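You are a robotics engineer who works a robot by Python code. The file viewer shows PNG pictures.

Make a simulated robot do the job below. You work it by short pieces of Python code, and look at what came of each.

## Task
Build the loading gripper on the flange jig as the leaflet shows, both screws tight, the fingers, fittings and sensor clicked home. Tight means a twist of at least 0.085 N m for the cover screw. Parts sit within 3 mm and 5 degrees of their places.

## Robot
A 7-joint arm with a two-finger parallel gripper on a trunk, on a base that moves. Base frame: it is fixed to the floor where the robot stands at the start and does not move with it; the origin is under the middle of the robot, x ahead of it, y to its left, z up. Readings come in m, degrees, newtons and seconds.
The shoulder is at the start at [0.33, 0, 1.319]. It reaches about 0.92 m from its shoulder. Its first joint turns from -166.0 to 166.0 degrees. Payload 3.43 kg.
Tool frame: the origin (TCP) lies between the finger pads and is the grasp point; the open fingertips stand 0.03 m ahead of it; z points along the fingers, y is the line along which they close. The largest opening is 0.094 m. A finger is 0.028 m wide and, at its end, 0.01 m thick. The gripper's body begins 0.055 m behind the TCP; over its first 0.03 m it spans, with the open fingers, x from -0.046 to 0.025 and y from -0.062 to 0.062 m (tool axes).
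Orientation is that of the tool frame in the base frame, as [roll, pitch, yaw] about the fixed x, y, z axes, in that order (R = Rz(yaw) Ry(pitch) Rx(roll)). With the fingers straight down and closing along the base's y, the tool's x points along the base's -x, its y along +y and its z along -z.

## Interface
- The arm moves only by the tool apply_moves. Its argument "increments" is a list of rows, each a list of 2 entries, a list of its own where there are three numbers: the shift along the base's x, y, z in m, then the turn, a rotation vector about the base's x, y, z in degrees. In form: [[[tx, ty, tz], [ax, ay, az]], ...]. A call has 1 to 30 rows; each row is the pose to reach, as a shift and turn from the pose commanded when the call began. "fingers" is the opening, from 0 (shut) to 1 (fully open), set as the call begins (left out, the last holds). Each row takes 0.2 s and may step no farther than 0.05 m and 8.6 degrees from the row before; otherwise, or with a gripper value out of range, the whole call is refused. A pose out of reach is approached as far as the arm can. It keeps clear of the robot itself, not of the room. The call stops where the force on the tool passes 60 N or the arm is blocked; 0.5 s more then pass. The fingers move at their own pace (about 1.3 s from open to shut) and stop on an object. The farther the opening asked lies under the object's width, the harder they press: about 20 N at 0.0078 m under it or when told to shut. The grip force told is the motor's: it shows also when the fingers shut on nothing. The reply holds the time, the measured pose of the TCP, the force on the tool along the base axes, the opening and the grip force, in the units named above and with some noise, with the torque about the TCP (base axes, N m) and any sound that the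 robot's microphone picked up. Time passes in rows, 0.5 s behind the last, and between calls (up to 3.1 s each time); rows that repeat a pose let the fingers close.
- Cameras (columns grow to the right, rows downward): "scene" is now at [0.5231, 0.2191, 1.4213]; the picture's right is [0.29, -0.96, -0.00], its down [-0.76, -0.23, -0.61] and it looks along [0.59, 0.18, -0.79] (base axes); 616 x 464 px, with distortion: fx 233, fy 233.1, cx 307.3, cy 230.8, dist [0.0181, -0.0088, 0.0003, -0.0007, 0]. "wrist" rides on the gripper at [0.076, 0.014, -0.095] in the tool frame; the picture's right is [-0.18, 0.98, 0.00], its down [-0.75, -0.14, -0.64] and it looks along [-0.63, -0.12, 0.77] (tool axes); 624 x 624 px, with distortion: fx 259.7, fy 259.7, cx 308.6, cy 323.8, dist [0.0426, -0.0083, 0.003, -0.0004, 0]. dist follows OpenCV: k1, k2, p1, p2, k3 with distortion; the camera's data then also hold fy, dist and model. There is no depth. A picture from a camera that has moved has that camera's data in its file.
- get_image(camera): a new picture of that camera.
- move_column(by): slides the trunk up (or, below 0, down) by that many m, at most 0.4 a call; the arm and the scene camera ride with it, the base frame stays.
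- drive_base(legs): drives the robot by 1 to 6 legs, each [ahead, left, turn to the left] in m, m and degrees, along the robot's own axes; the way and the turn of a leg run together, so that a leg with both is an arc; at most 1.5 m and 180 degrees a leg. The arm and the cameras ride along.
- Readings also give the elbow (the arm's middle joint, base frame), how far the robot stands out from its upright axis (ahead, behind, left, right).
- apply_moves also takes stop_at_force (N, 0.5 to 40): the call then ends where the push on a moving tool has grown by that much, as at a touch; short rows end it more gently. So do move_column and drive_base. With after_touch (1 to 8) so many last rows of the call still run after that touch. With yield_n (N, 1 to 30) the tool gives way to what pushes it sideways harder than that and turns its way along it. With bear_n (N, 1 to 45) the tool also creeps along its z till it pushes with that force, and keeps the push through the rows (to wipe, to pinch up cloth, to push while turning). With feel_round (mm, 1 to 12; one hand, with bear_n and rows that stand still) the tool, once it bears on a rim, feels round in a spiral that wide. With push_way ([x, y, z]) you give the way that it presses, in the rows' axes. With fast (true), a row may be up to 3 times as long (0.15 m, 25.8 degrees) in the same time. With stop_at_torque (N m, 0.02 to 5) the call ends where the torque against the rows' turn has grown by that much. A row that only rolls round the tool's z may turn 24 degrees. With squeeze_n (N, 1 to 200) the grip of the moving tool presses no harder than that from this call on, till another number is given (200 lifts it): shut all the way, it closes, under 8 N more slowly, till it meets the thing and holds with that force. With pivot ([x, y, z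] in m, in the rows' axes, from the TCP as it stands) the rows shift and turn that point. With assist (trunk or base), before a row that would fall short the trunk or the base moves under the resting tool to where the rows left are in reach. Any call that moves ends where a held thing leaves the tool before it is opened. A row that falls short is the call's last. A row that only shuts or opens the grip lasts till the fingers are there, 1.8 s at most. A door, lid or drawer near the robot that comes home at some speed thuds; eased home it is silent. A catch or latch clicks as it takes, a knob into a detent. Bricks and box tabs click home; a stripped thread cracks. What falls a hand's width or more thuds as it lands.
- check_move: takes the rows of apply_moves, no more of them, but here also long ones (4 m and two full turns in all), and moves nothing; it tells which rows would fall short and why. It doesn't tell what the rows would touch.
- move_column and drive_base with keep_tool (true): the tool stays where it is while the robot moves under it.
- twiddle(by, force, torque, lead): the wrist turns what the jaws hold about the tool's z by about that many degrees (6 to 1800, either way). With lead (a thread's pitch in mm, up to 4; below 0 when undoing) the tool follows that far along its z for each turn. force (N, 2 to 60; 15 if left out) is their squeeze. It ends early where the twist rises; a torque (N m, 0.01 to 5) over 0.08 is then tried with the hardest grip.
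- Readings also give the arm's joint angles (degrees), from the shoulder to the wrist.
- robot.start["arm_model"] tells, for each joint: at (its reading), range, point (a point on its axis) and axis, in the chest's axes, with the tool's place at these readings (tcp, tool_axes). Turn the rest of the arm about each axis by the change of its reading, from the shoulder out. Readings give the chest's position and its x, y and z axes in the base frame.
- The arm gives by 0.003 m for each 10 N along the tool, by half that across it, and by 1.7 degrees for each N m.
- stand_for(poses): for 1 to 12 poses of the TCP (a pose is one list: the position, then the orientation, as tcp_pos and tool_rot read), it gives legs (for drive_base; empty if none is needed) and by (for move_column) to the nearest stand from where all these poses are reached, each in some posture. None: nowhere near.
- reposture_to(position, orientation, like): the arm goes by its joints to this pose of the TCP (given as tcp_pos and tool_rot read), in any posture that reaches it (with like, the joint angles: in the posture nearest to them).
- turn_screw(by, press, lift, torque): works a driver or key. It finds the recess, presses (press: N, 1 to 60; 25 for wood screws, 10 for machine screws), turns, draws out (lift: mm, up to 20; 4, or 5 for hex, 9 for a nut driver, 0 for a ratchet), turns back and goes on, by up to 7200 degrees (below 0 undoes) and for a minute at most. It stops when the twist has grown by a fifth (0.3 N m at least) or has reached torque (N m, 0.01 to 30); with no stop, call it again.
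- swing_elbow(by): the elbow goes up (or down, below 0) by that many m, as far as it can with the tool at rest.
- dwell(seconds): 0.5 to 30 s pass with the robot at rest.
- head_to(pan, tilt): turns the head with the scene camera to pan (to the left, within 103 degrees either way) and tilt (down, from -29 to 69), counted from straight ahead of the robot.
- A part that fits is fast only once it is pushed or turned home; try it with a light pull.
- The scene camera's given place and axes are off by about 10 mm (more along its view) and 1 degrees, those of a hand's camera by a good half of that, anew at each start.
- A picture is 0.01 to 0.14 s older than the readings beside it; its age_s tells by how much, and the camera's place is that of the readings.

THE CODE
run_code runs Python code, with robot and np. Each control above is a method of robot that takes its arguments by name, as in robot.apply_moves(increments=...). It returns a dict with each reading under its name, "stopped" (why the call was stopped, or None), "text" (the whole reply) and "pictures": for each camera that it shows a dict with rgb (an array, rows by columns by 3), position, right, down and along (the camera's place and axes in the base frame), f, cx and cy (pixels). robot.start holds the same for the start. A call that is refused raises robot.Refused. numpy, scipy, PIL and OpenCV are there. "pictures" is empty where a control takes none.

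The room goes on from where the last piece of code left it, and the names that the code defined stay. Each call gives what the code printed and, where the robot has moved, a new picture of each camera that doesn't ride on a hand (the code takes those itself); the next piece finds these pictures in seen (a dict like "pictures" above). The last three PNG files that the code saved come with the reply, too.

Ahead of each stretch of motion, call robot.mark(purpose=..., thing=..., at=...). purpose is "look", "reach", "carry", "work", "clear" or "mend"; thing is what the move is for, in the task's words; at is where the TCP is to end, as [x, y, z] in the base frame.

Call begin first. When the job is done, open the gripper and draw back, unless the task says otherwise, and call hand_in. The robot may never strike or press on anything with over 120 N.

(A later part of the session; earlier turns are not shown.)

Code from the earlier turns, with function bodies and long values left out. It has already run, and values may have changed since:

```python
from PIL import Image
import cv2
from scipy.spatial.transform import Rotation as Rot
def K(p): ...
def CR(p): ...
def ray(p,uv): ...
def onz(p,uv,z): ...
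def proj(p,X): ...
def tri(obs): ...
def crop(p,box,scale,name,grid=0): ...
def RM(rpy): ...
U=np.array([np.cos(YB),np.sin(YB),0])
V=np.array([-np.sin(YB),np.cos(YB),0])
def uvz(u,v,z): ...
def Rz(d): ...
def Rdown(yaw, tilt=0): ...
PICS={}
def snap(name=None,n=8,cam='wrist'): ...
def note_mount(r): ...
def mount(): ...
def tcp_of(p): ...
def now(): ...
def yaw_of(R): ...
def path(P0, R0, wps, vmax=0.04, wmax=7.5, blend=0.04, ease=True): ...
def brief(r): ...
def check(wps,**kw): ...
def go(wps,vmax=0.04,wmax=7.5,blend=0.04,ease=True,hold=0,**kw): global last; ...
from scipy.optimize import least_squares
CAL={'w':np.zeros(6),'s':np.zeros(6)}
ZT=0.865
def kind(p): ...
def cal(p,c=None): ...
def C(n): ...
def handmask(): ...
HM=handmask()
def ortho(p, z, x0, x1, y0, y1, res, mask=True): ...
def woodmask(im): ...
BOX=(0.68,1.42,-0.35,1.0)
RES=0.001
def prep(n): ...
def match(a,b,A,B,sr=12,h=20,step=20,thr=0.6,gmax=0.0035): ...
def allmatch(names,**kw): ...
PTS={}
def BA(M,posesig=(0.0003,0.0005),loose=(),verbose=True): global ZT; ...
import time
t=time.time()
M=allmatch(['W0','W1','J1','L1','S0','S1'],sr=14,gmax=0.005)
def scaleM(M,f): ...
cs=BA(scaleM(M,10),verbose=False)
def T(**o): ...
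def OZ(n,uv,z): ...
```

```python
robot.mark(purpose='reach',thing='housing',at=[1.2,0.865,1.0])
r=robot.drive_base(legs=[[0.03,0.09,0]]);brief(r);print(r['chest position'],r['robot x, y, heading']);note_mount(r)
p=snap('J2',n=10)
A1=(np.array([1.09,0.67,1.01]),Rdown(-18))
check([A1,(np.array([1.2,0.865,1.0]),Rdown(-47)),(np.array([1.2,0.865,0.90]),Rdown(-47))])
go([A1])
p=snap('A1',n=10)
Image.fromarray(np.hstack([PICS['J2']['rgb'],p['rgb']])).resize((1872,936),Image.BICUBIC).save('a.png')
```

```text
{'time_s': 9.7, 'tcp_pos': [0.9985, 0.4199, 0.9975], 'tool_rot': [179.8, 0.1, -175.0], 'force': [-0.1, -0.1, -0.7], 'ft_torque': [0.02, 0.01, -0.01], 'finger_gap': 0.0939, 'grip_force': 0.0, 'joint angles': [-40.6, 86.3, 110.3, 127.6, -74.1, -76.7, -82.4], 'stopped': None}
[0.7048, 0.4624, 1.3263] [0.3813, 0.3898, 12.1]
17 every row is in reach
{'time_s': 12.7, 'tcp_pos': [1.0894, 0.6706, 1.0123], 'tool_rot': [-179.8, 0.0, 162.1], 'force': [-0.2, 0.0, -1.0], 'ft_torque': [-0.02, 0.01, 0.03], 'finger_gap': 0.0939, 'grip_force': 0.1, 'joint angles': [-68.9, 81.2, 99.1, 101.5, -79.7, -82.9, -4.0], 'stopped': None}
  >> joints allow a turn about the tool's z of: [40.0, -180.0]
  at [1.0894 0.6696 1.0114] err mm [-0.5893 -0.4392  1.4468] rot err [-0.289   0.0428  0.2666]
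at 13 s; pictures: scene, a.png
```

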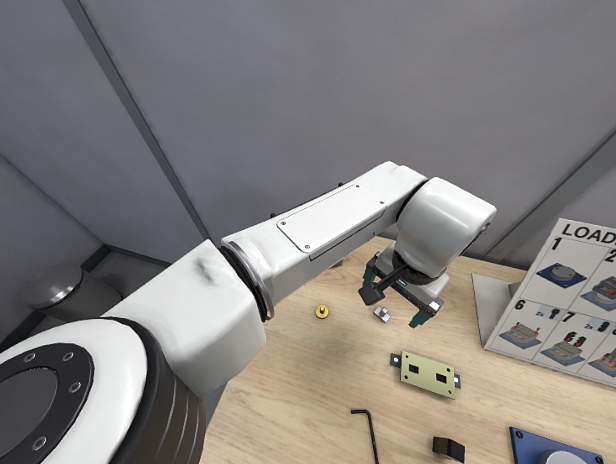

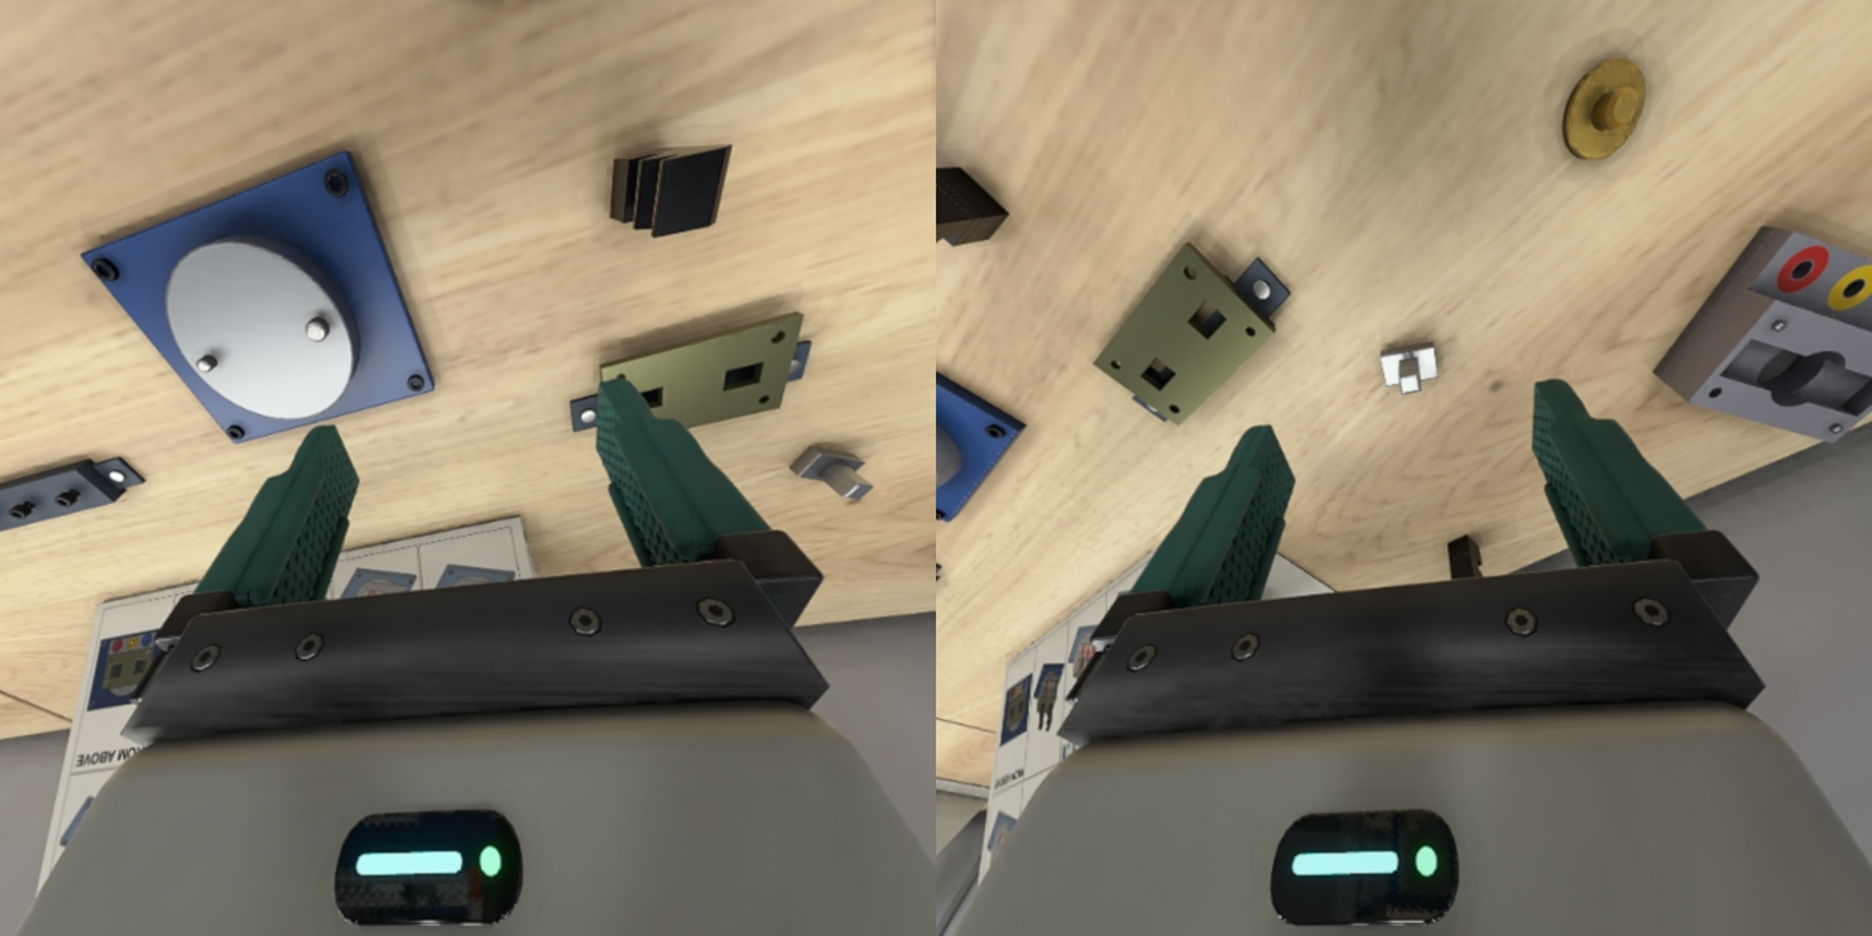

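```python
A2=(np.array([1.2,0.862,0.975]),Rdown(-45))
robot.mark(purpose='reach',thing='housing',at=A2[0].tolist())
go([A2])
p=snap('H1',n=12)
crop(p,(130,100,490,400),4,'a.png',20)
M=allmatch(['W0','W1','J1','L1','S0','S1','J2','A1','H1'],sr=8,gmax=0.004)
cs=BA(scaleM(M,10))
```

```text
{'time_s': 14.9, 'tcp_pos': [1.2059, 0.8628, 0.9738], 'tool_rot': [179.7, -0.1, 135.0], 'force': [-0.2, -0.7, -1.0], 'ft_torque': [-0.03, 0.02, 0.02], 'finger_gap': 0.0939, 'grip_force': 0.1, 'joint angles': [-52.1, 78.2, 94.2, 42.6, -84.7, -78.3, 65.8], 'stopped': None}
  >> joints allow a turn about the tool's z of: [100.0, -240.0]
  at [1.2063 0.8625 0.9728] err mm [ 6.2886  0.5127 -2.1836] rot err [ 0.3201 -0.048  -0.1306]
wrist mm [-1.0252  0.3408 -3.5883] +- [0.5899 0.648  0.4405] deg [ 0.2631 -0.1014 -0.6154] +- [0.0145 0.0228 0.024 ]
scene [ 2.8578 -6.6348 15.3588] [ 0.7158 -0.2505  0.4274]
ZT 0.8602934518009069 0.0006094185335562757
W0 W1 37 med 0.33
W0 J1 22 med 0.24
W0 S0 62 med 0.38
W0 J2 7 med 0.24
W1 J1 74 med 0.57
W1 L1 4 med 0.55
W1 S0 67 med 0.36
W1 S1 139 med 0.4
W1 J2 61 med 0.48
W1 A1 91 med 0.38
W1 H1 6 med 0.41
J1 S0 40 med 0.35
J1 S1 32 med 0.43
J1 J2 21 med 0.46
J1 A1 23 med 0.38
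L1 S1 4 med 0.26
L1 A1 4 med 0.29
S0 S1 7 med 0.29
S0 J2 8 med 0.37
S1 J2 43 med 0.54
S1 A1 141 med 0.42
S1 H1 34 med 0.42
J2 A1 22 med 0.5
J2 H1 5 med 0.26
A1 H1 27 med 0.47
boltFR [-0.3  0.2  0.1 -0.2  0.2  0.5]
boltFL [ 0.3  0.6 -0.2 -0.2]
boltBL [ 0.3  0.1 -0.2  0.  -0.1  0.1]
boltBR [ 0.3  0.4 -0.3  0.  -0.7  0.5]
covR [ 0.2  0.2 -0.1 -0.  -0.   0.1]
strL [-0.1 -0.1  0.1 -0.1 -0.1  1.2 -1.1  0.4]
A1 [ 0.3717  0.1672 -0.3526] [-0.0052  0.0431  0.0902]
H1 [-0.4876  0.318  -0.146 ] [-0.0115  0.1149 -0.0517]
J1 [-0.1172  0.1352  0.324 ] [0.0027 0.0034 0.0081]
J2 [ 0.6846 -0.106   0.5543] [ 0.0041 -0.0373 -0.0063]
L1 [-0.1664 -0.16    0.0865] [ 0.0088 -0.004  -0.0195]
S0 [ 0.0881 -0.1556 -0.0336] [-0.0086 -0.0001  0.0067]
S1 [-0.084   0.1461  0.0471] [ 0.0093 -0.0002 -0.0063]
W0 [-0.0627  0.0108  0.0477] [ 0.0246 -0.0291  0.01  ]
W1 [-0.0061 -0.4046 -0.5395] [-0.0219 -0.02   -0.0012]
at 15 s; pictures: scene, a.png
```

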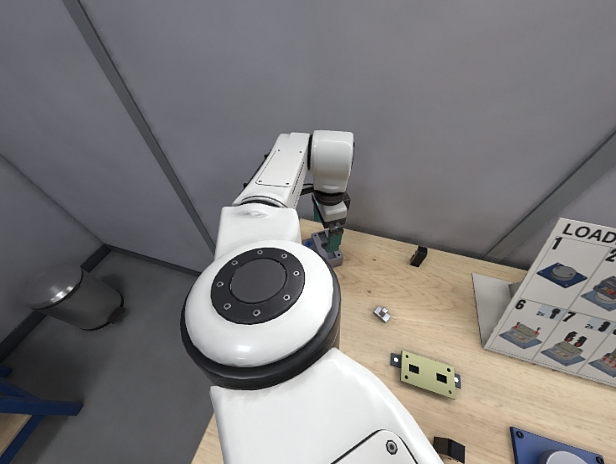

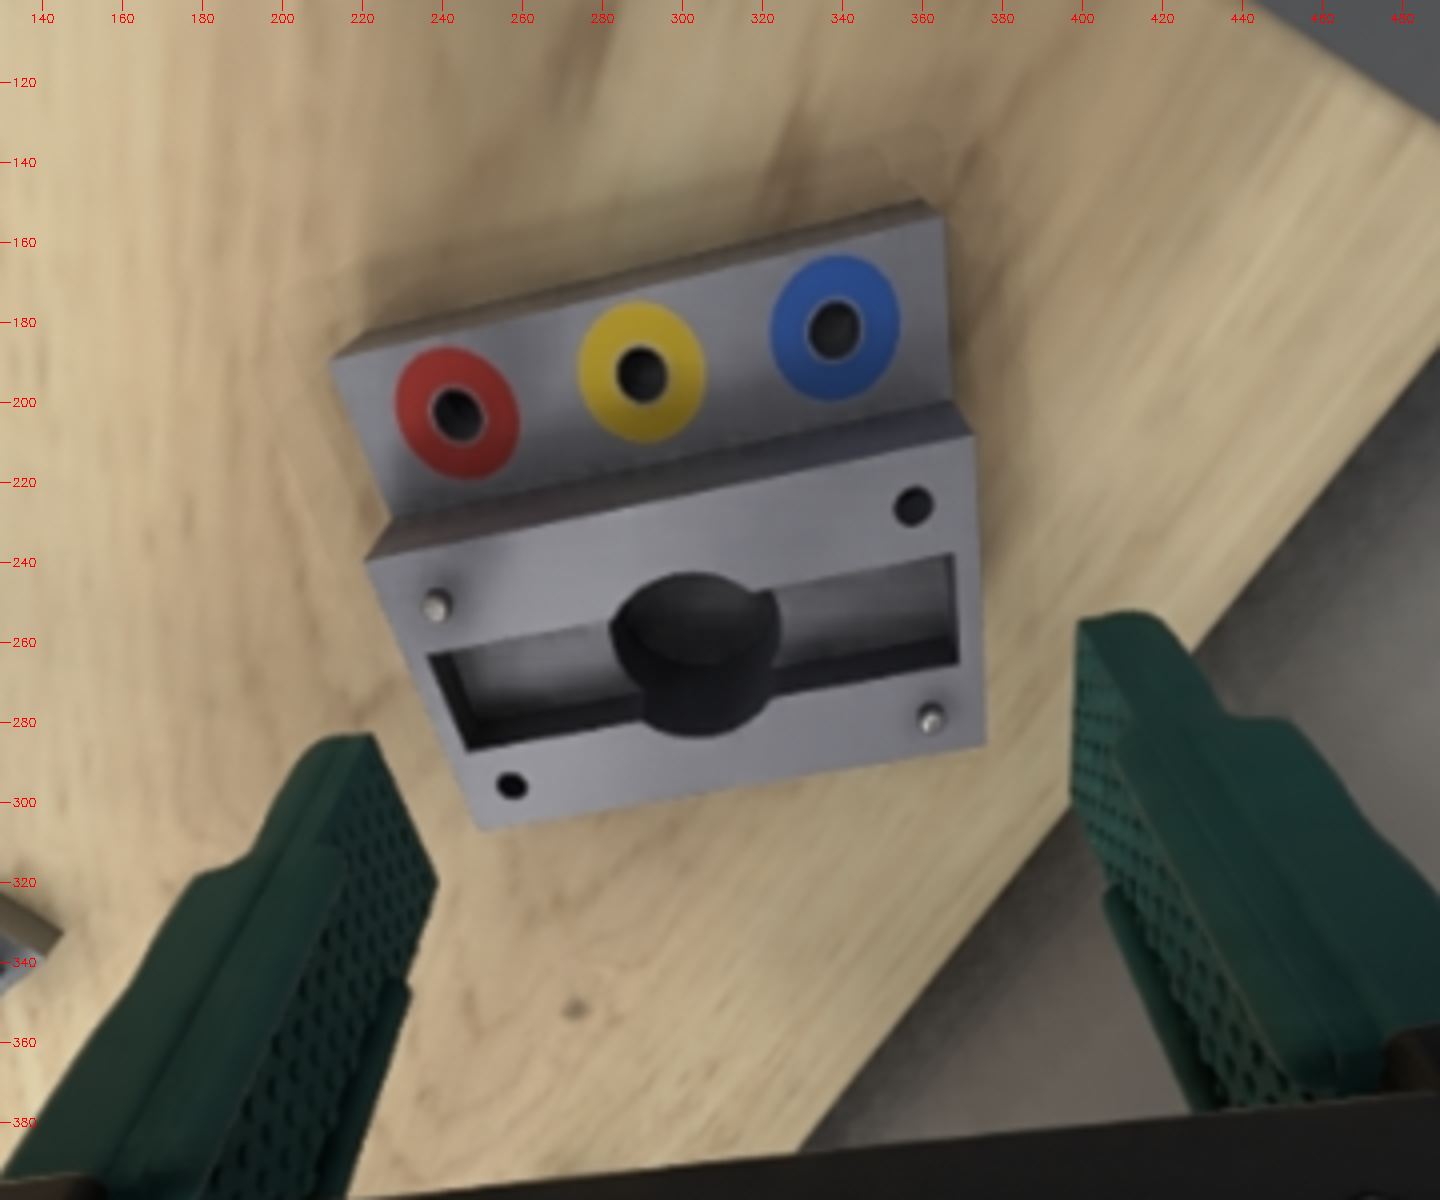

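```python
print(now()[0],mount())
crop(PICS['A1'],(470,140,624,310),7,'a.png',10)
crop(PICS['H1'],(200,140,390,320),7,'b.png',10)
```

```text
[1.2063 0.8625 0.9728] (array([ 0.0768,  0.0138, -0.0942]), array([[-0.1841, -0.7534, -0.6313],
       [ 0.9829, -0.1413, -0.118 ],
       [-0.0003, -0.6422,  0.7665]]))
at 15 s; pictures: a.png, b.png
```

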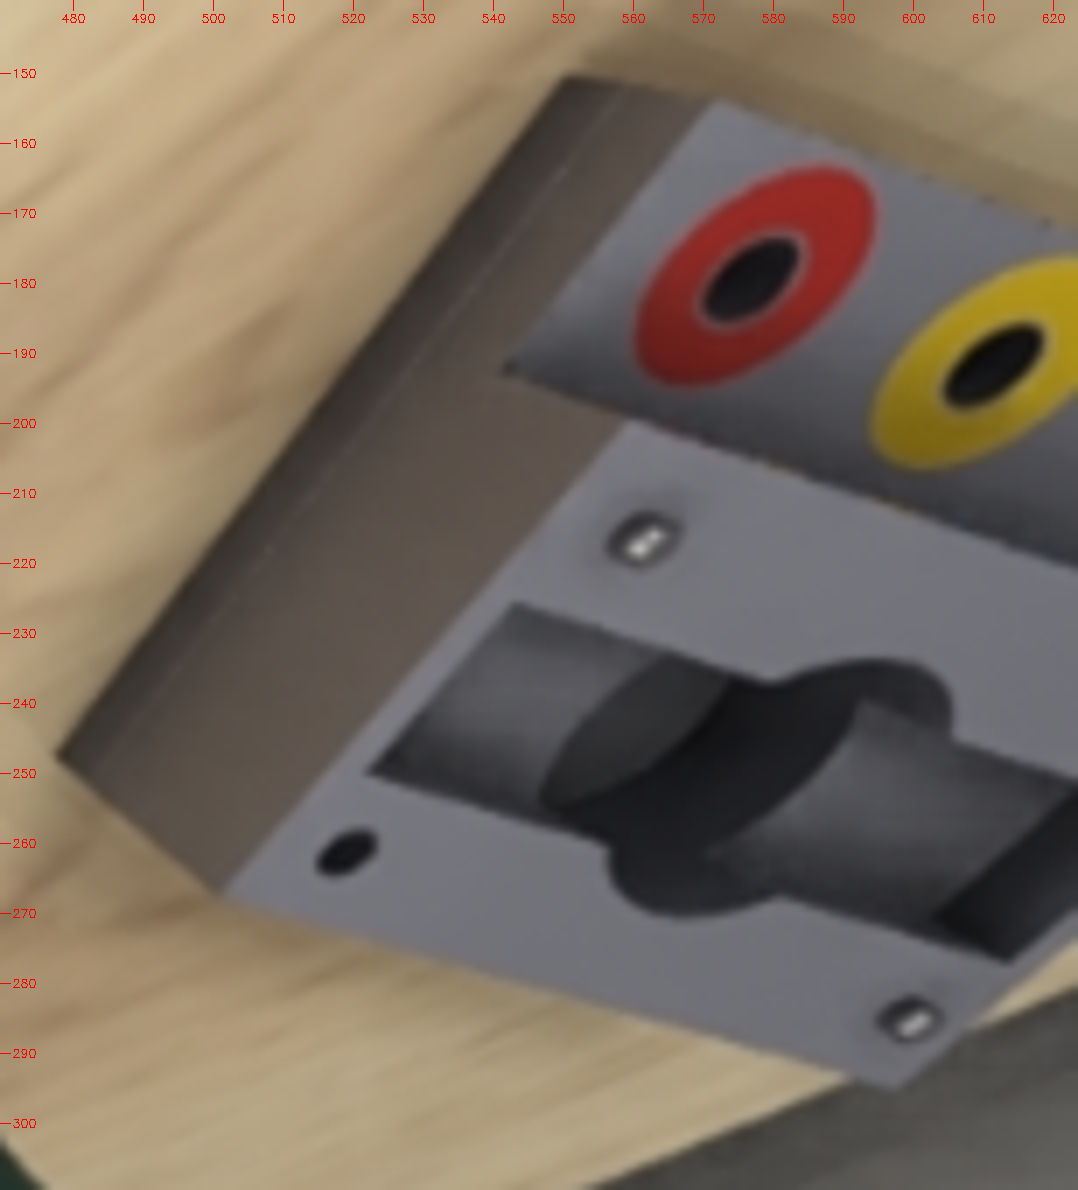

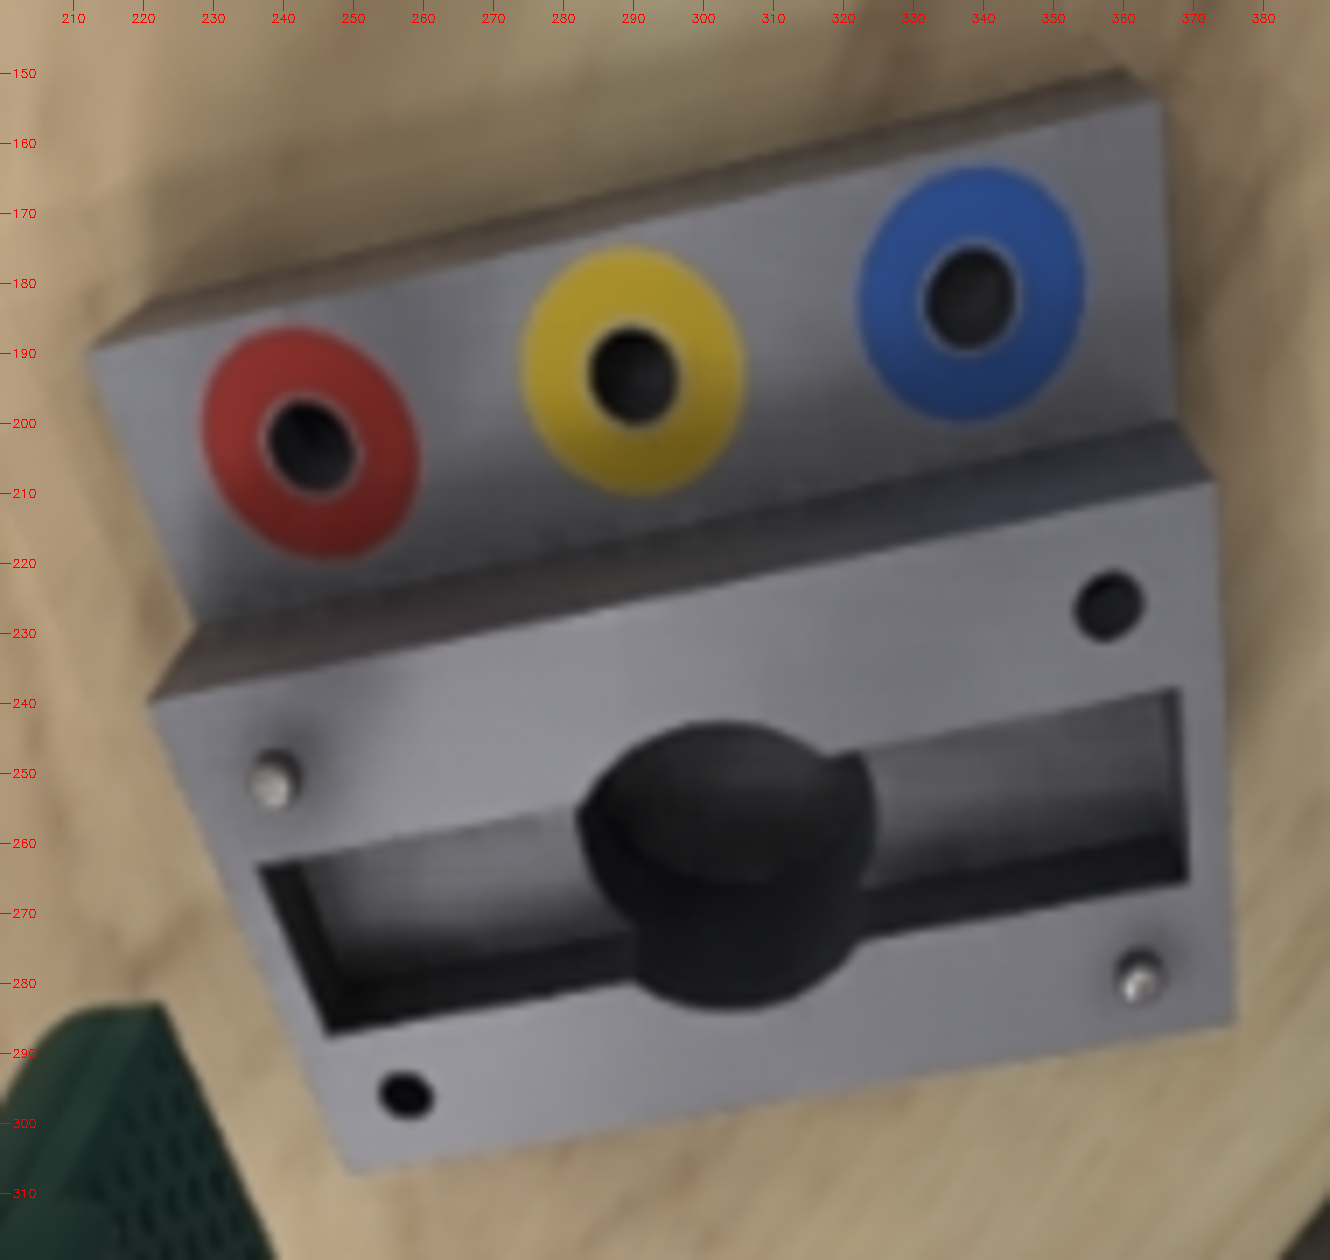

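```python
def px(box,sc,x,y): return (box[0]+x/sc-0.5,box[1]+y/sc-0.5)
a=lambda x,y:px((470,140),7,x,y);b=lambda x,y:px((200,140),7,x,y)
HP={'ledgeFR':(a(718,98),b(88,351)),'botFR':(a(566,74),b(150,300)),'red':(a(751,279),b(312,446)),'yel':(a(994,365),b(634,376)),'topFR':(a(625,421),b(148,703)),'topBR':(a(221,894),b(350,1173)),'topBL':(a(897,1091),b(1237,1022)),'holeBR':(a(347,853),b(406,1095)),'slotFR':(a(514,602),b(258,866)),'slotBR':(a(366,773),b(328,1037)),'slotBL':(a(1010,964),b(1189,882)),'pinFR':(a(648,545),b(272,788)),'pinBL':(a(914,1024),b(1139,984)),'stepR':(a(503,374),b(197,624))}
for k,(u1,u2) in HP.items(): PTS['h_'+k]={'A1':u1,'H1':u2}
cs=BA(scaleM(M,10),verbose=False)
for k,(u1,u2) in HP.items(): print(k,T(A1=u1,H1=u2),tri([(cs['A1'],u1),(cs['H1'],u2)])[0])
```

```text
wrist mm [-1.0334  0.3422 -3.5906] +- [0.5898 0.6481 0.4405] deg [ 0.2629 -0.1014 -0.6154] +- [0.0146 0.0228 0.024 ]
scene [ 2.8655 -6.6349 15.3537] [ 0.7157 -0.2506  0.4275]
ZT 0.8602963777332836 0.0006092962845690531
ledgeFR (array([1.1306, 0.8564, 0.8805]), np.float64(0.1)) [1.1307 0.8565 0.8819]
botFR (array([1.1308, 0.8564, 0.8585]), np.float64(0.1)) [1.1309 0.8565 0.8601]
red (array([1.1514, 0.8609, 0.8807]), np.float64(0.0)) [1.1514 0.861  0.8821]
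yel (array([1.1737, 0.8842, 0.8808]), np.float64(0.1)) [1.1735 0.8842 0.8823]
topFR (array([1.1494, 0.838 , 0.9004]), np.float64(0.0)) [1.1495 0.8382 0.9016]
topBR (array([1.1896, 0.7996, 0.9009]), np.float64(0.3)) [1.1895 0.8    0.902 ]
topBL (array([1.2589, 0.872 , 0.9013]), np.float64(0.1)) [1.2584 0.872  0.9026]
holeBR (array([1.19  , 0.8128, 0.9011]), np.float64(0.0)) [1.1899 0.813  0.9022]
slotFR (array([1.165 , 0.8288, 0.9009]), np.float64(0.0)) [1.165  0.829  0.9021]
slotBR (array([1.1796, 0.8147, 0.9012]), np.float64(0.0)) [1.1796 0.815  0.9024]
slotBL (array([1.2432, 0.8812, 0.9011]), np.float64(0.2)) [1.2427 0.8812 0.9024]
pinFR (array([1.1626, 0.8388, 0.9038]), np.float64(0.0)) [1.1626 0.8389 0.905 ]
pinBL (array([1.2455, 0.8705, 0.9037]), np.float64(0.3)) [1.2452 0.8706 0.905 ]
stepR (array([1.1494, 0.8385, 0.8812]), np.float64(0.4)) [1.1494 0.8387 0.8825]
at 15 s; pictures: none, as the robot has not moved
```

```python
for uv in((101,238),(160,256),(228,275)): X=OZ('S1',uv,0.0);print('floor',X,X@U,X@V)
for uv in((101,238),(160,256),(228,275)): X=OZ('S1',uv,0.1);print('floor',X,X@U,X@V)
X=OZ('S1',(277,205.5),ZT);print(X,X@U,X@V)
crop(PICS['S1'],(60,180,320,340),5,'c.png',20)
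# leaflet top view rectified
q=lambda x,y:px((320,400),5.5,x,y)
src=np.array([q(966,292),q(1396,234),q(1666,692),q(1174,769)])
srcw=623-src;pL=PICS['L1']
n=cv2.undistortPoints(srcw[None],K(pL),pL['dist'])[0]
Hh=cv2.getPerspectiveTransform(np.float32([[100,100],[1500,100],[1500,1240],[100,1240]]),np.float32(n))
g=np.stack(np.meshgrid(np.arange(1600),np.arange(1340)),-1).reshape(-1,1,2).astype(np.float32)
nn=cv2.perspectiveTransform(g,Hh)[:,0];uv=cv2.projectPoints(np.c_[nn,np.ones(len(nn))].astype(float),np.zeros(3),np.zeros(3),K(pL),pL['dist'])[0].reshape(1340,1600,2).astype(np.float32)
Image.fromarray(cv2.remap(pL['rgb'],uv[...,0],uv[...,1],cv2.INTER_CUBIC)).save('a.png')
def orthov(n,z,c,half,res,name=None,yaw=11.5,cam=None,grid=0.01):
    # top view about point c, up = heading yaw
    p=cam or C(n);N=int(2*half/res);t=(np.arange(N)-N/2+.5)*res;Rr=Rz(yaw)
    A,B=np.meshgrid(-t,-t,indexing='ij');P=np.stack([A,B,0*A],-1).reshape(-1,3)@Rr.T+np.array([c[0],c[1],z])
    uv=proj(p,P).reshape(N,N,2).astype(np.float32);im=cv2.remap(p['rgb'],uv[...,0],uv[...,1],cv2.INTER_CUBIC)
    if grid:
        for k in range(-int(half/grid),int(half/grid)+1):
            i=int(round(N/2-.5+k*grid/res));cv2.line(im,(i,0),(i,8),(255,0,0),1);cv2.line(im,(0,i),(8,i),(255,0,0),1)
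        cv2.drawMarker(im,(N//2,N//2),(0,255,0),0,14,1)
    if name: Image.fromarray(im).save(name)
    return im
Image.fromarray(np.hstack([orthov(n,0.887,(0.9805,0.319),0.055,0.0002) for n in('W1','J1','J2')])).save('b.png')
```

```text
floor [1.0388 2.5171 0.    ] 1.519766977670652 2.2594930746059285
floor [1.1375 1.9919 0.    ] 1.5117626540911724 1.725180146409326
floor [1.2485 1.4641 0.    ] 1.5153014672214946 1.1857774836354202
floor [1.0255 2.3834 0.1   ] 1.4800595770026879 2.1310727132528515
floor [1.1172 1.8953 0.1   ] 1.472621672774918 1.6345699984233037
floor [1.2203 1.4048 0.1   ] 1.4759100647148427 1.1333377198829875
[1.2828 0.9813 0.8603] 1.4526643214033719 0.7058240123602986
Traceback (most recent call last):
  File "code20", line 11, in <module>
    Hh=cv2.getPerspectiveTransform(np.float32([[100,100],[1500,100],[1500,1240],[100,1240]]),np.float32(n))
cv2.error: OpenCV(4.12.0) /io/opencv/modules/imgproc/src/imgwarp.cpp:3565: error: (-215:Assertion failed) src.checkVector(2, CV_32F) == 4 && dst.checkVector(2, CV_32F) == 4 in function 'getPerspectiveTransform'
at 15 s; pictures: c.png
```

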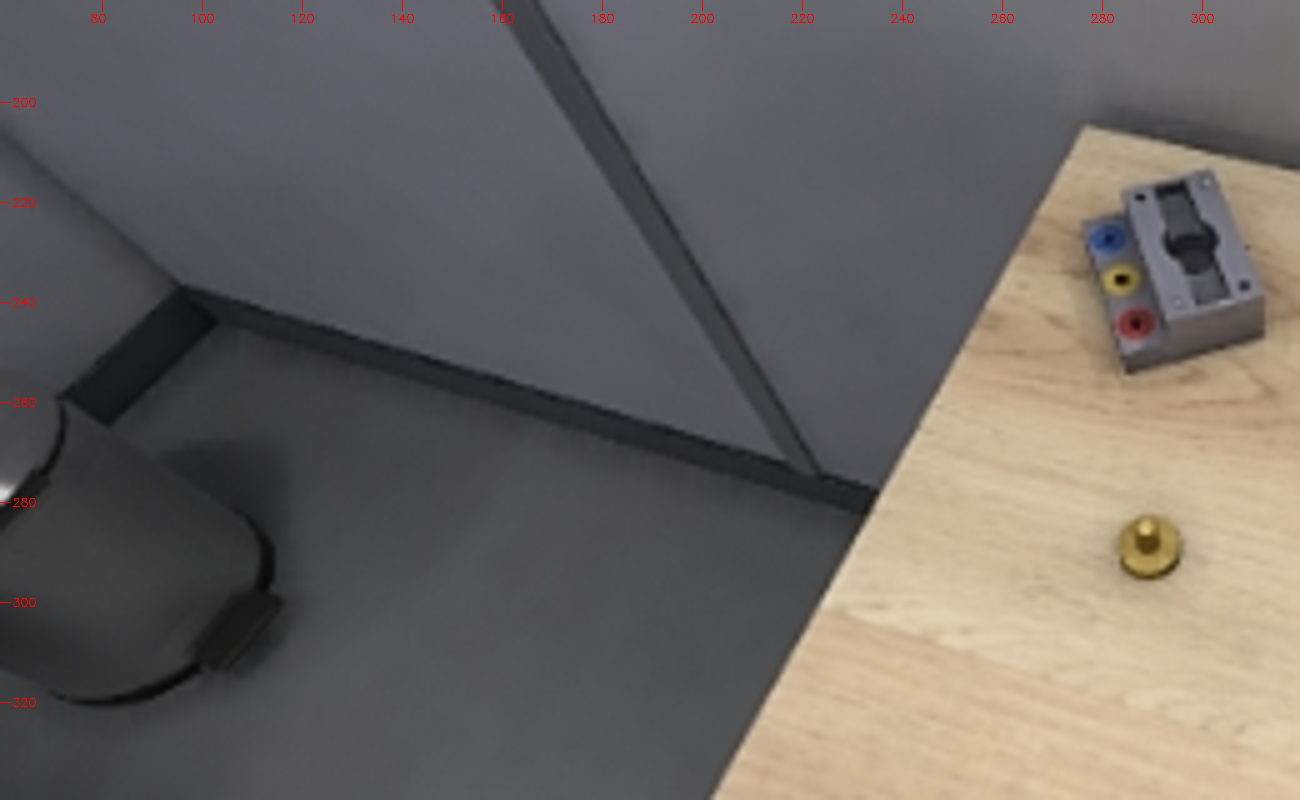

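```python
n=cv2.undistortPoints(srcw[:,None,:].copy(),K(pL),pL['dist'])[:,0]
Hh=cv2.getPerspectiveTransform(np.float32([[100,100],[1500,100],[1500,1240],[100,1240]]),np.float32(n))
g=np.stack(np.meshgrid(np.arange(1600),np.arange(1340)),-1).reshape(-1,1,2).astype(np.float32)
nn=cv2.perspectiveTransform(g,Hh)[:,0];uv=cv2.projectPoints(np.c_[nn,np.ones(len(nn))].astype(float),np.zeros(3),np.zeros(3),K(pL),pL['dist'])[0].reshape(1340,1600,2).astype(np.float32)
Image.fromarray(cv2.remap(pL['rgb'],uv[...,0],uv[...,1],cv2.INTER_CUBIC)).save('a.png')
def orthov(n,z,c,half,res,name=None,yaw=11.5,cam=None,grid=0.01):
    # top view about point c, up = heading yaw
    p=cam or C(n);N=int(round(2*half/res));t=(np.arange(N)-N/2+.5)*res;Rr=Rz(yaw)
    A,B=np.meshgrid(-t,-t,indexing='ij');P=np.stack([A,B,0*A],-1).reshape(-1,3)@Rr.T+np.array([c[0],c[1],z])
    uv=proj(p,P).reshape(N,N,2).astype(np.float32);im=cv2.remap(p['rgb'],uv[...,0],uv[...,1],cv2.INTER_CUBIC)
    if grid:
        for k in range(-int(half/grid),int(half/grid)+1):
            i=int(round(N/2-.5+k*grid/res));cv2.line(im,(i,0),(i,8),(255,0,0),1);cv2.line(im,(0,i),(8,i),(255,0,0),1)
        cv2.drawMarker(im,(N//2,N//2),(0,255,0),0,14,1)
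    if name: Image.fromarray(im).save(name)
    return im
Image.fromarray(np.hstack([orthov(n,0.887,(0.9805,0.319),0.055,0.0002) for n in('W1','J1','J2')])).save('b.png')
Hc=np.array([1.204,0.855,0.914]);Jc=np.array([0.9805,0.319,0.94])
def checkl(wps):
    P0,R0=now();rows=[[(np.array(w[0])-P0).tolist(),Rot.from_matrix(w[1]@R0.T).as_rotvec(degrees=True).tolist()] for w in wps]
    print(robot.check_move(increments=rows)['text'])
checkl([(Hc+[0,0,.04],Rdown(46)),(Hc,Rdown(46)),(Hc+[0,0,.09],Rdown(46)),(Jc+[0,0,.06],Rdown(101.5)),(Jc,Rdown(101.5))])
checkl([(Hc+[0,0,.04],Rdown(-134)),(Hc,Rdown(-134)),(Hc+[0,0,.09],Rdown(-134)),(Jc+[0,0,.06],Rdown(-78.5)),(Jc,Rdown(-78.5))])
```

```text
would fall short: row 4 (row 4: joint 6, 7 at its end (1 is at the shoulder); short by 0.023 m and 2.0 degrees; another posture of the arm reaches the last pose; with assist the robot looks for a place from which the rows are in reach)
every row is in reach
at 15 s; pictures: scene, a.png, b.png
```

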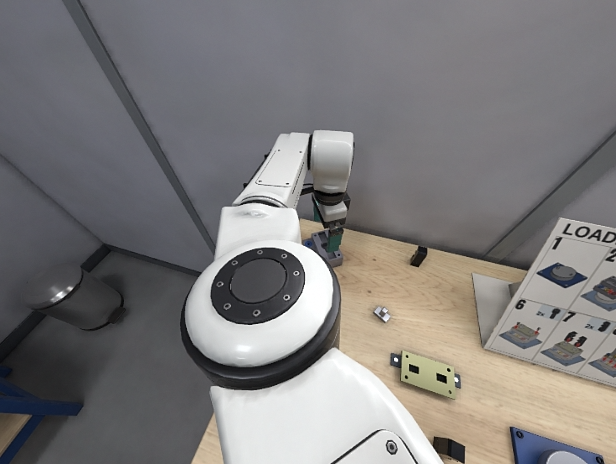

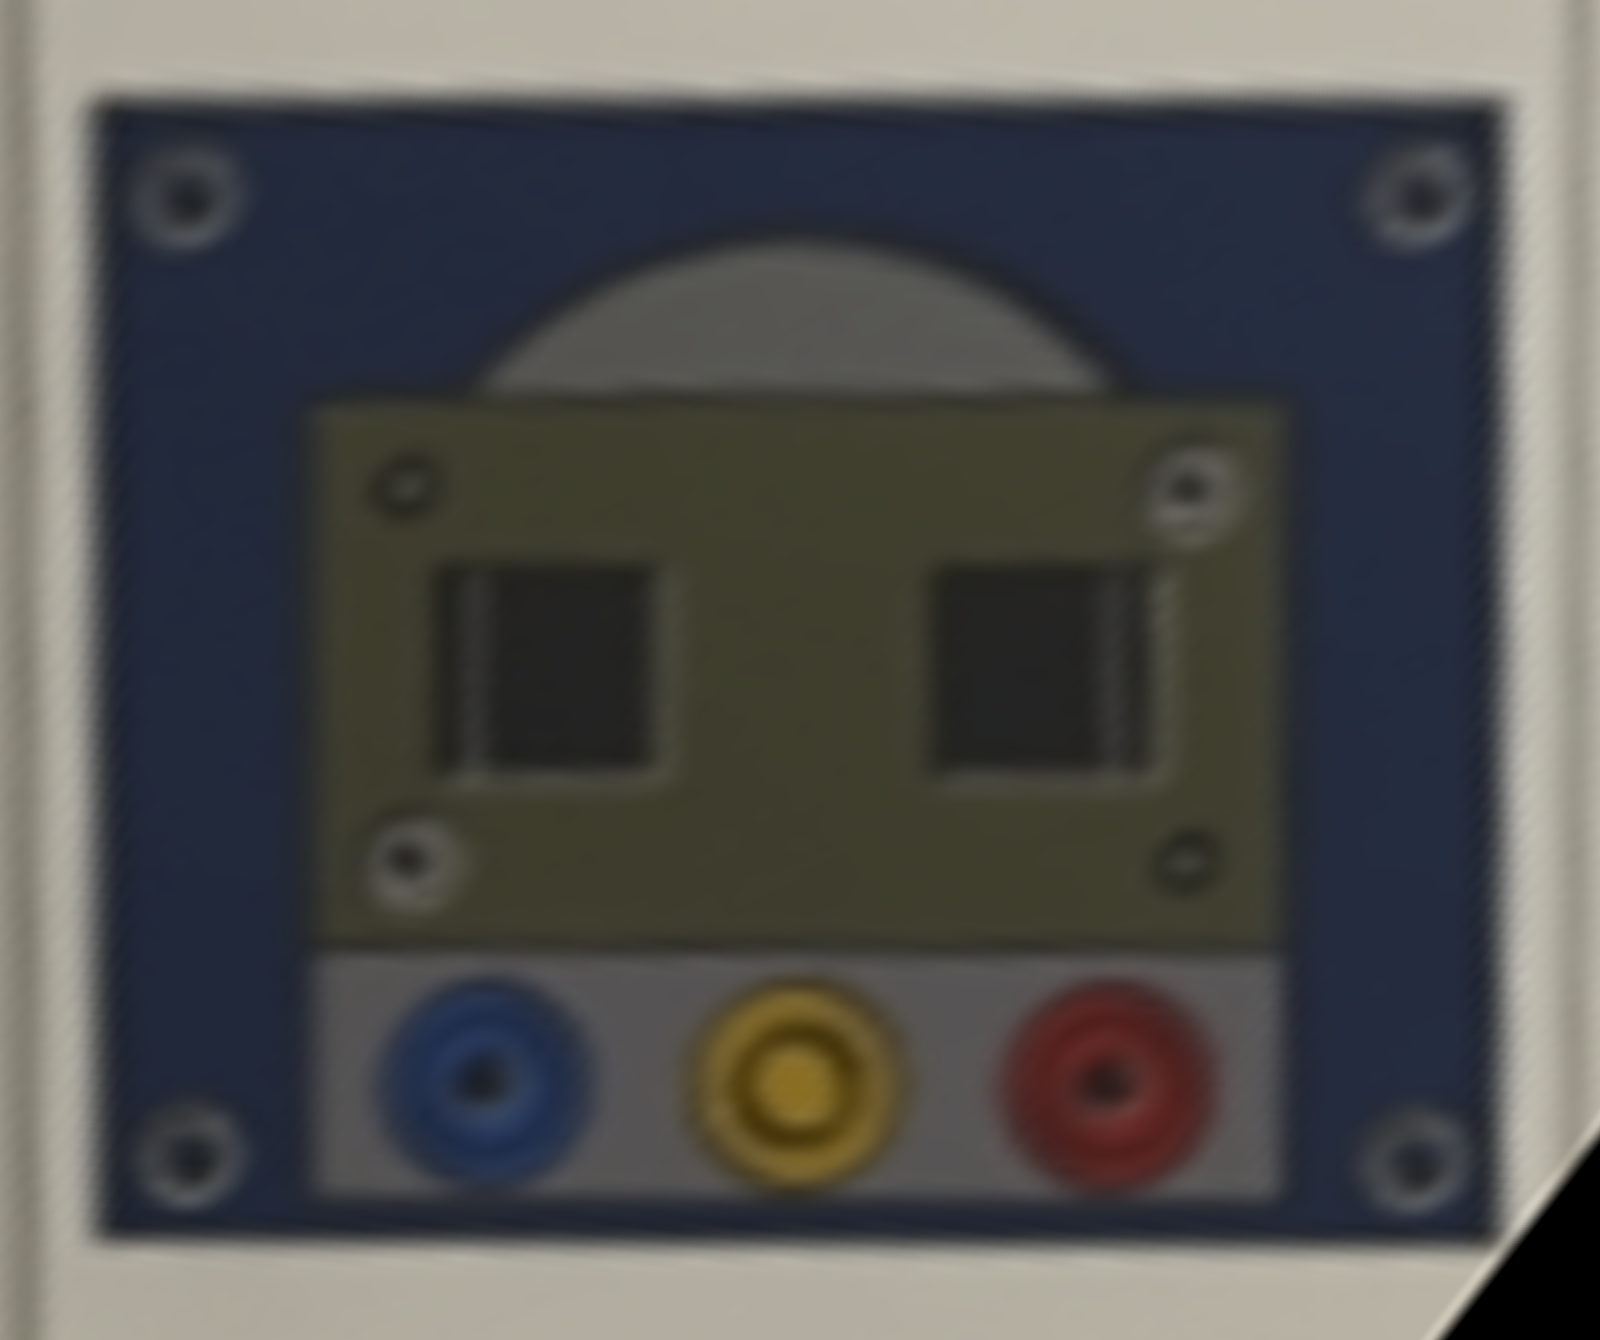

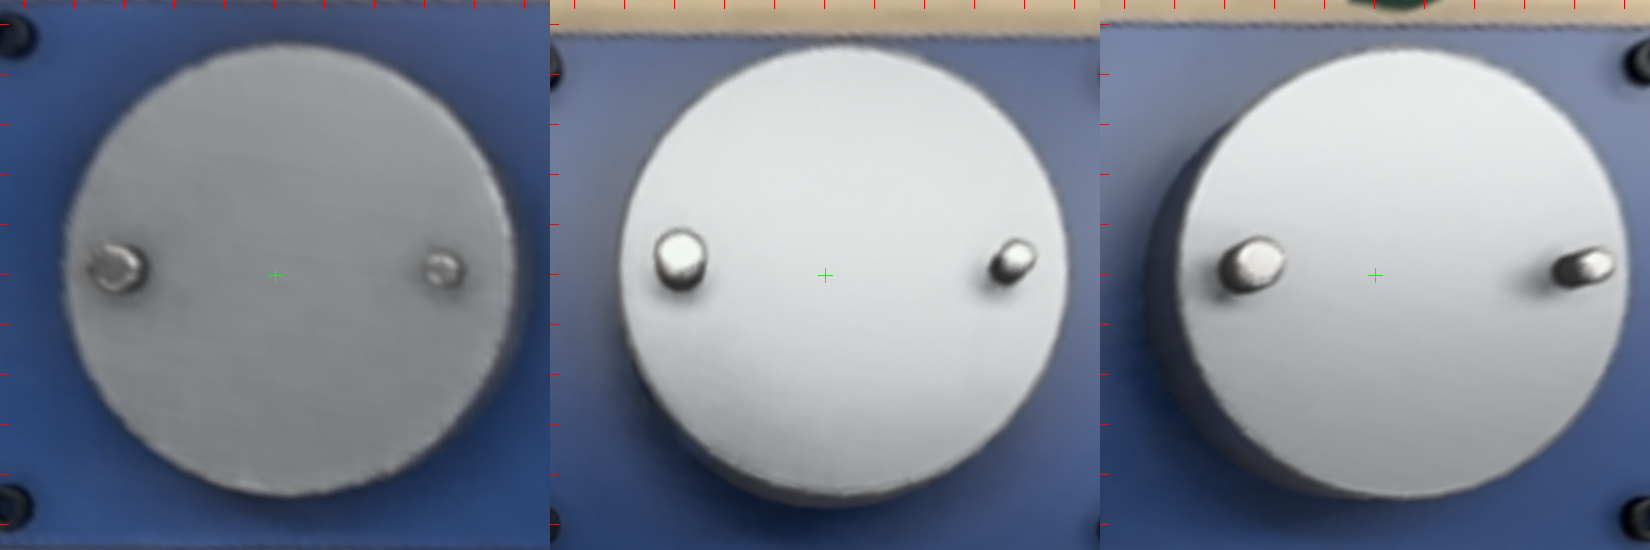

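```python
from scipy.ndimage import map_coordinates,gaussian_filter
def seg(a,b,n=12,e=0.08):
    t=np.linspace(e,1-e,n)[:,None];a=np.array(a,float);b=np.array(b,float);return a+(b-a)*t,np.repeat([(b-a)/np.linalg.norm(b-a)],n,0)
def arc(c,r,a0=0,a1=360,n=36):
    t=np.radians(np.linspace(a0,a1,n,endpoint=(a1-a0<360)));return np.array(c,float)+r*np.c_[np.cos(t),np.sin(t),0*t],np.c_[-np.sin(t),np.cos(t),0*t]
def cat(L): return np.vstack([l[0] for l in L]),np.vstack([l[1] for l in L])
def rect(x0,x1,y0,y1,z,n=12,sides='FBLR'):
    d={'F':((x0,y0,z),(x0,y1,z)),'B':((x1,y0,z),(x1,y1,z)),'L':((x0,y1,z),(x1,y1,z)),'R':((x0,y0,z),(x1,y0,z))}
    return [seg(*d[k],n) for k in sides]
def place(PT,pos,R): return PT[0]@R.T+np.array(pos),PT[1]@R.T
def efit(model,x0,cams,sig=None,srs=(5,3,2,1.5),show=None,mask=False,gmin=3,sc=6,quiet=False):
    # model(x,i)-> (points,tangents) for view i
    x0=np.array(x0,float);x=x0.copy();G=[gaussian_filter(c['rgb'].astype(float),(0.6,0.6,0)) for c in cams];G=[np.sqrt(g+2)*16 for g in G]
    for sr in srs:
        obs=[]
        for i,c in enumerate(cams):
            P,Tn=model(x,i);uv=proj(c,P);t=proj(c,P+Tn*2e-4)-uv;t/=np.linalg.norm(t,axis=1)[:,None]+1e-12;nr=np.c_[-t[:,1],t[:,0]]
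            ds=np.arange(-sr-.5,sr+.51,0.1);prof=0
            for o in(-.7,0,.7):
                q=uv[:,None]+nr[:,None]*ds[None,:,None]+t[:,None]*o
                prof=prof+np.stack([map_coordinates(G[i][...,k],[q[...,1],q[...,0]],order=3 if 0 else 1,mode='nearest') for k in range(3)],-1)/3
            gr=np.linalg.norm(prof[:,10:]-prof[:,:-10],axis=-1)/np.sqrt(3);dd=ds[5:-5]
            gr=gaussian_filter(gr,(0,2.5));k=(gr*np.exp(-.5*(dd/(sr*1.2))**2)).argmax(1)
            for _ in range(8):
                idx=np.arange(len(k));k=k+(gr[idx,np.minimum(k+1,len(dd)-1)]>gr[idx,k])-1*(gr[idx,np.maximum(k-1,0)]>gr[idx,k]);k=np.clip(k,0,len(dd)-1)
            gm=gr[np.arange(len(k)),k];ok=(gm>gmin)&(k>0)&(k<len(dd)-1)&(uv.min(1)>2)&(uv[:,0]<c['rgb'].shape[1]-3)&(uv[:,1]<c['rgb'].shape[0]-3)
            if mask is not False:
                mk=HM if mask is True else mask
                ok&=mk[np.clip(uv[:,1].astype(int),0,623),np.clip(uv[:,0].astype(int),0,623)]>0
            obs.append((uv+nr*dd[k][:,None],nr,ok,np.minimum(1,gm/12)))
        def res(x):
            r=[(((proj(c,model(x,i)[0])-obs[i][0])*obs[i][1]).sum(1)*obs[i][3])[obs[i][2]] for i,c in enumerate(cams)]
            if sig is not None: r.append((x-x0)/np.array(sig)*0.3)
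            return np.concatenate(r)
        o=least_squares(res,x,loss='cauchy',f_scale=0.4,x_scale='jac',diff_step=None);x=o.x
    sd=np.sqrt(np.diag(np.linalg.pinv(o.jac.T@o.jac)))*0.3
    if not quiet: print('fit',np.round(x,5),'sd',np.round(sd,5),'n',len(o.fun),'med px',round(float(np.median(abs(o.fun))),2))
    if show: overlay([(c,model(x,i)[0]) for i,c in enumerate(cams)],show,sc)
    return x
def overlay(items,name,sc=6,pad=14,H=None):
    ims=[]
    for c,P in items:
        uv=proj(c,P);lo=np.maximum(uv.min(0)-pad,0).astype(int);hi=np.minimum(uv.max(0)+pad,c['rgb'].shape[1::-1]).astype(int)
        k=sc if H is None else H/(hi[1]-lo[1])
        k=min(k,1800/len(items)/(hi[0]-lo[0]),1100/(hi[1]-lo[1]))
        im=np.ascontiguousarray(np.array(Image.fromarray(c['rgb']).crop((*lo,*hi)).resize((int((hi[0]-lo[0])*k),int((hi[1]-lo[1])*k)),Image.BICUBIC)))
        kk=np.array([im.shape[1]/(hi[0]-lo[0]),im.shape[0]/(hi[1]-lo[1])])
        for q in (uv+.5-lo)*kk-.5: cv2.circle(im,(int(round(q[0]*4)),int(round(q[1]*4))),5,(0,255,0),-1,cv2.LINE_AA,2)
        ims.append(im)
    h=max(i.shape[0] for i in ims);Image.fromarray(np.hstack([np.pad(i,((0,h-i.shape[0]),(0,4),(0,0))) for i in ims])).save(name)
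def jigm(x,i):
    cx,cy,yaw,zf,r,zp,a,b=x
    return place(cat([arc((0,0,zf),r,n=60)]+rect(-a,a,-b,b,zp,15)),(cx,cy,0),Rz(yaw))
xj=efit(jigm,[0.9815,0.316,11.2,0.89,0.045,0.87,0.058,0.072],[cs[n] for n in('W1','J1','J2')],show='a.png',mask=True)
xj2=efit(jigm,xj,[C(n) for n in('W1','J1','J2')],mask=True)
for n in('W1','J1','J2'): efit(jigm,xj,[C(n)],sig=[1,1,10,1e-6,1e-6,1e-6,1e-6,1e-6],mask=True)
```

```text
fit [ 0.9816  0.3155 11.1268  0.889   0.0445  0.8691  0.058   0.0721] sd [0.     0.     0.0441 0.0001 0.     0.0001 0.     0.0001] n 351 med px 0.2
fit [ 0.9815  0.3154 11.169   0.8896  0.0445  0.8688  0.0583  0.0726] sd [0.0001 0.     0.0437 0.0001 0.0001 0.0002 0.0001 0.0001] n 345 med px 0.33
fit [ 0.982   0.3156 11.2389  0.889   0.0445  0.8691  0.058   0.0721] sd [0.0001 0.0001 0.0792 0.     0.     0.     0.     0.    ] n 128 med px 0.19
fit [ 0.9813  0.3158 11.1074  0.889   0.0445  0.8691  0.058   0.0721] sd [0.     0.0001 0.0675 0.     0.     0.     0.     0.    ] n 128 med px 0.15
fit [ 0.9814  0.3146 11.1326  0.889   0.0445  0.8691  0.058   0.0721] sd [0.     0.0001 0.0732 0.     0.     0.     0.     0.    ] n 125 med px 0.21
at 15 s; pictures: a.png
```

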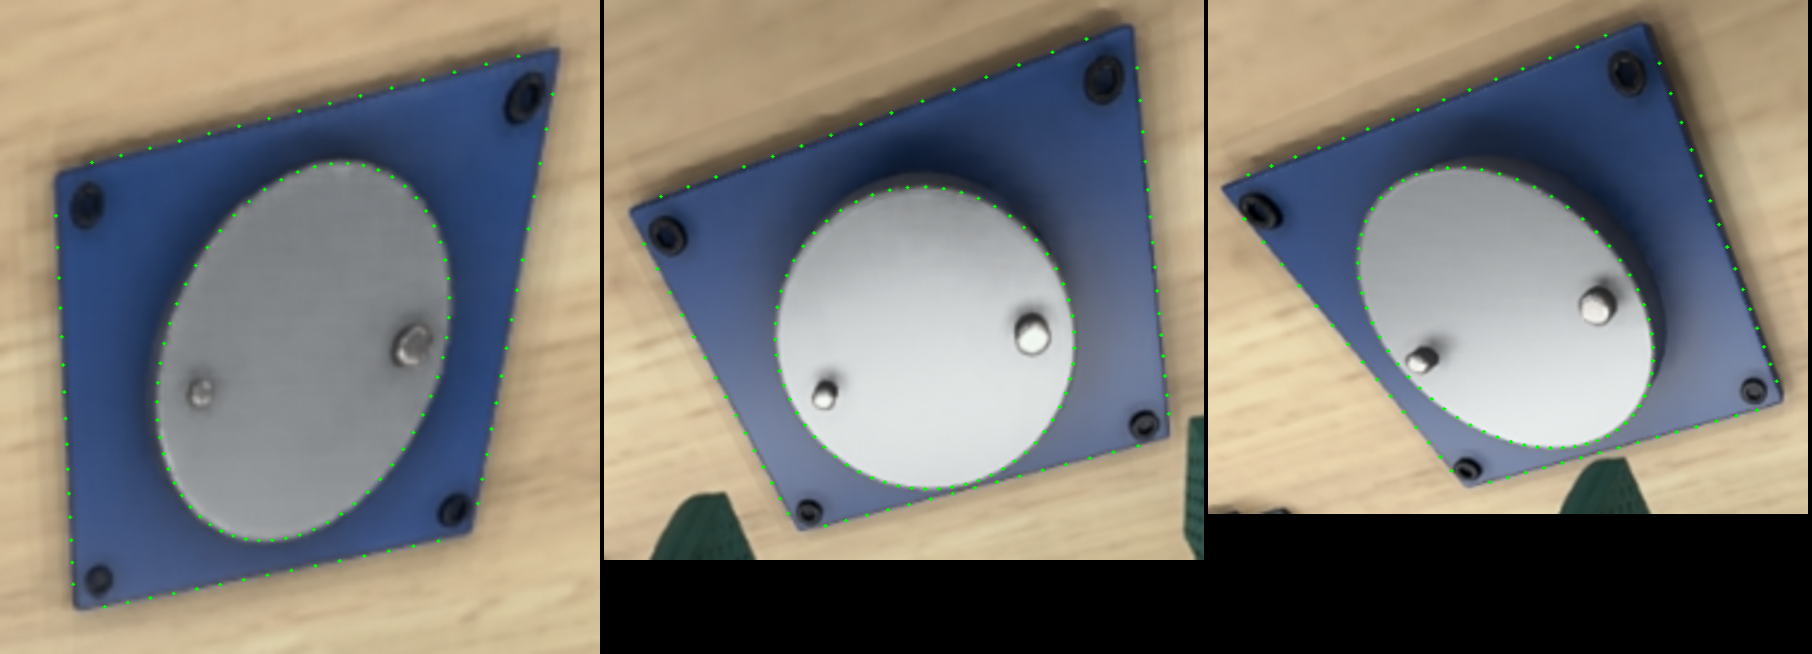

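```python
JC=np.array([0.9815,0.315,0.890]);JY=11.15
def housing_edges(ports=True,bore=True):
    L=rect(-.028,.028,-.05,.05,.042,14)+[arc((-.019,.04,.042),.003,n=8),arc((.019,-.04,.042),.003,n=8)]
    L+=[seg((sx*.0102,sy*.017,.042),(sx*.0102,sy*.046,.042),5) for sx in(-1,1) for sy in(-1,1)]+[seg((-.0102,sy*.046,.042),(.0102,sy*.046,.042),5) for sy in(-1,1)]
    if ports: L+=[arc((-.042,y,.022),.0108,n=14) for y in(-.032,0,.032)]
    return cat(L)
def hm(x,i):
    cx,cy,yaw,z,a,b,sw,sl,px_,pr,br,hx,hy=x
    L=rect(-a,a,-b,b,.042,14)+[arc((-hx,hy,.042),.003,n=8),arc((hx,-hy,.042),.003,n=8)]
    L+=[seg((sx*sw,sy*.017,.042),(sx*sw,sy*sl,.042),5) for sx in(-1,1) for sy in(-1,1)]+[seg((-sw,sy*sl,.042),(sw,sy*sl,.042),5) for sy in(-1,1)]
    L+=[arc((px_,y,.022),pr,n=14) for y in(-.032,0,.032)]+[arc((0,0,.042),br,-40,40,8),arc((0,0,.042),br,140,220,8)]
    return place(cat(L),(cx,cy,z),Rz(yaw))
xh=efit(hm,[1.204,0.855,-43.7,0.859,.028,.05,.0102,.046,-.042,.0108,.0155,.019,.04],[C('H1'),C('A1')],show='a.png')
Hc=np.array([xh[0],xh[1],0.915]);HY=xh[2]
robot.mark(purpose='reach',thing='housing',at=Hc.tolist())
go([(Hc+[0,0,0.035],Rdown(HY-90))],fingers=0.82)
p=snap('H2',n=12)
crop(p,(130,60,490,400),3,'b.png',20)
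```

```text
fit [  1.2041   0.855  -43.716    0.859    0.0282   0.0503   0.0101   0.046   -0.042    0.0103   0.0158   0.0189   0.0403] sd [0.     0.     0.0435 0.0001 0.0001 0.0001 0.     0.0001 0.0001 0.     0.     0.0001 0.0001] n 271 med px 0.1
{'time_s': 18.2, 'tcp_pos': [1.1979, 0.8528, 0.9499], 'tool_rot': [179.9, 0.2, 46.2], 'force': [0.3, 0.4, 0.1], 'ft_torque': [0.01, 0.02, 0.0], 'finger_gap': 0.0771, 'grip_force': 0.0, 'joint angles': [-53.1, 76.6, 95.5, 44.5, -84.5, -76.8, 153.3], 'stopped': None}
  >> joints allow a turn about the tool's z of: [10.0, -320.0]
  at [1.1971 0.851  0.9507] err mm [-7.004  -4.003   0.7301] rot err [-0.2641  0.0721 -0.1015]
at 18 s; pictures: scene, a.png, b.png
```

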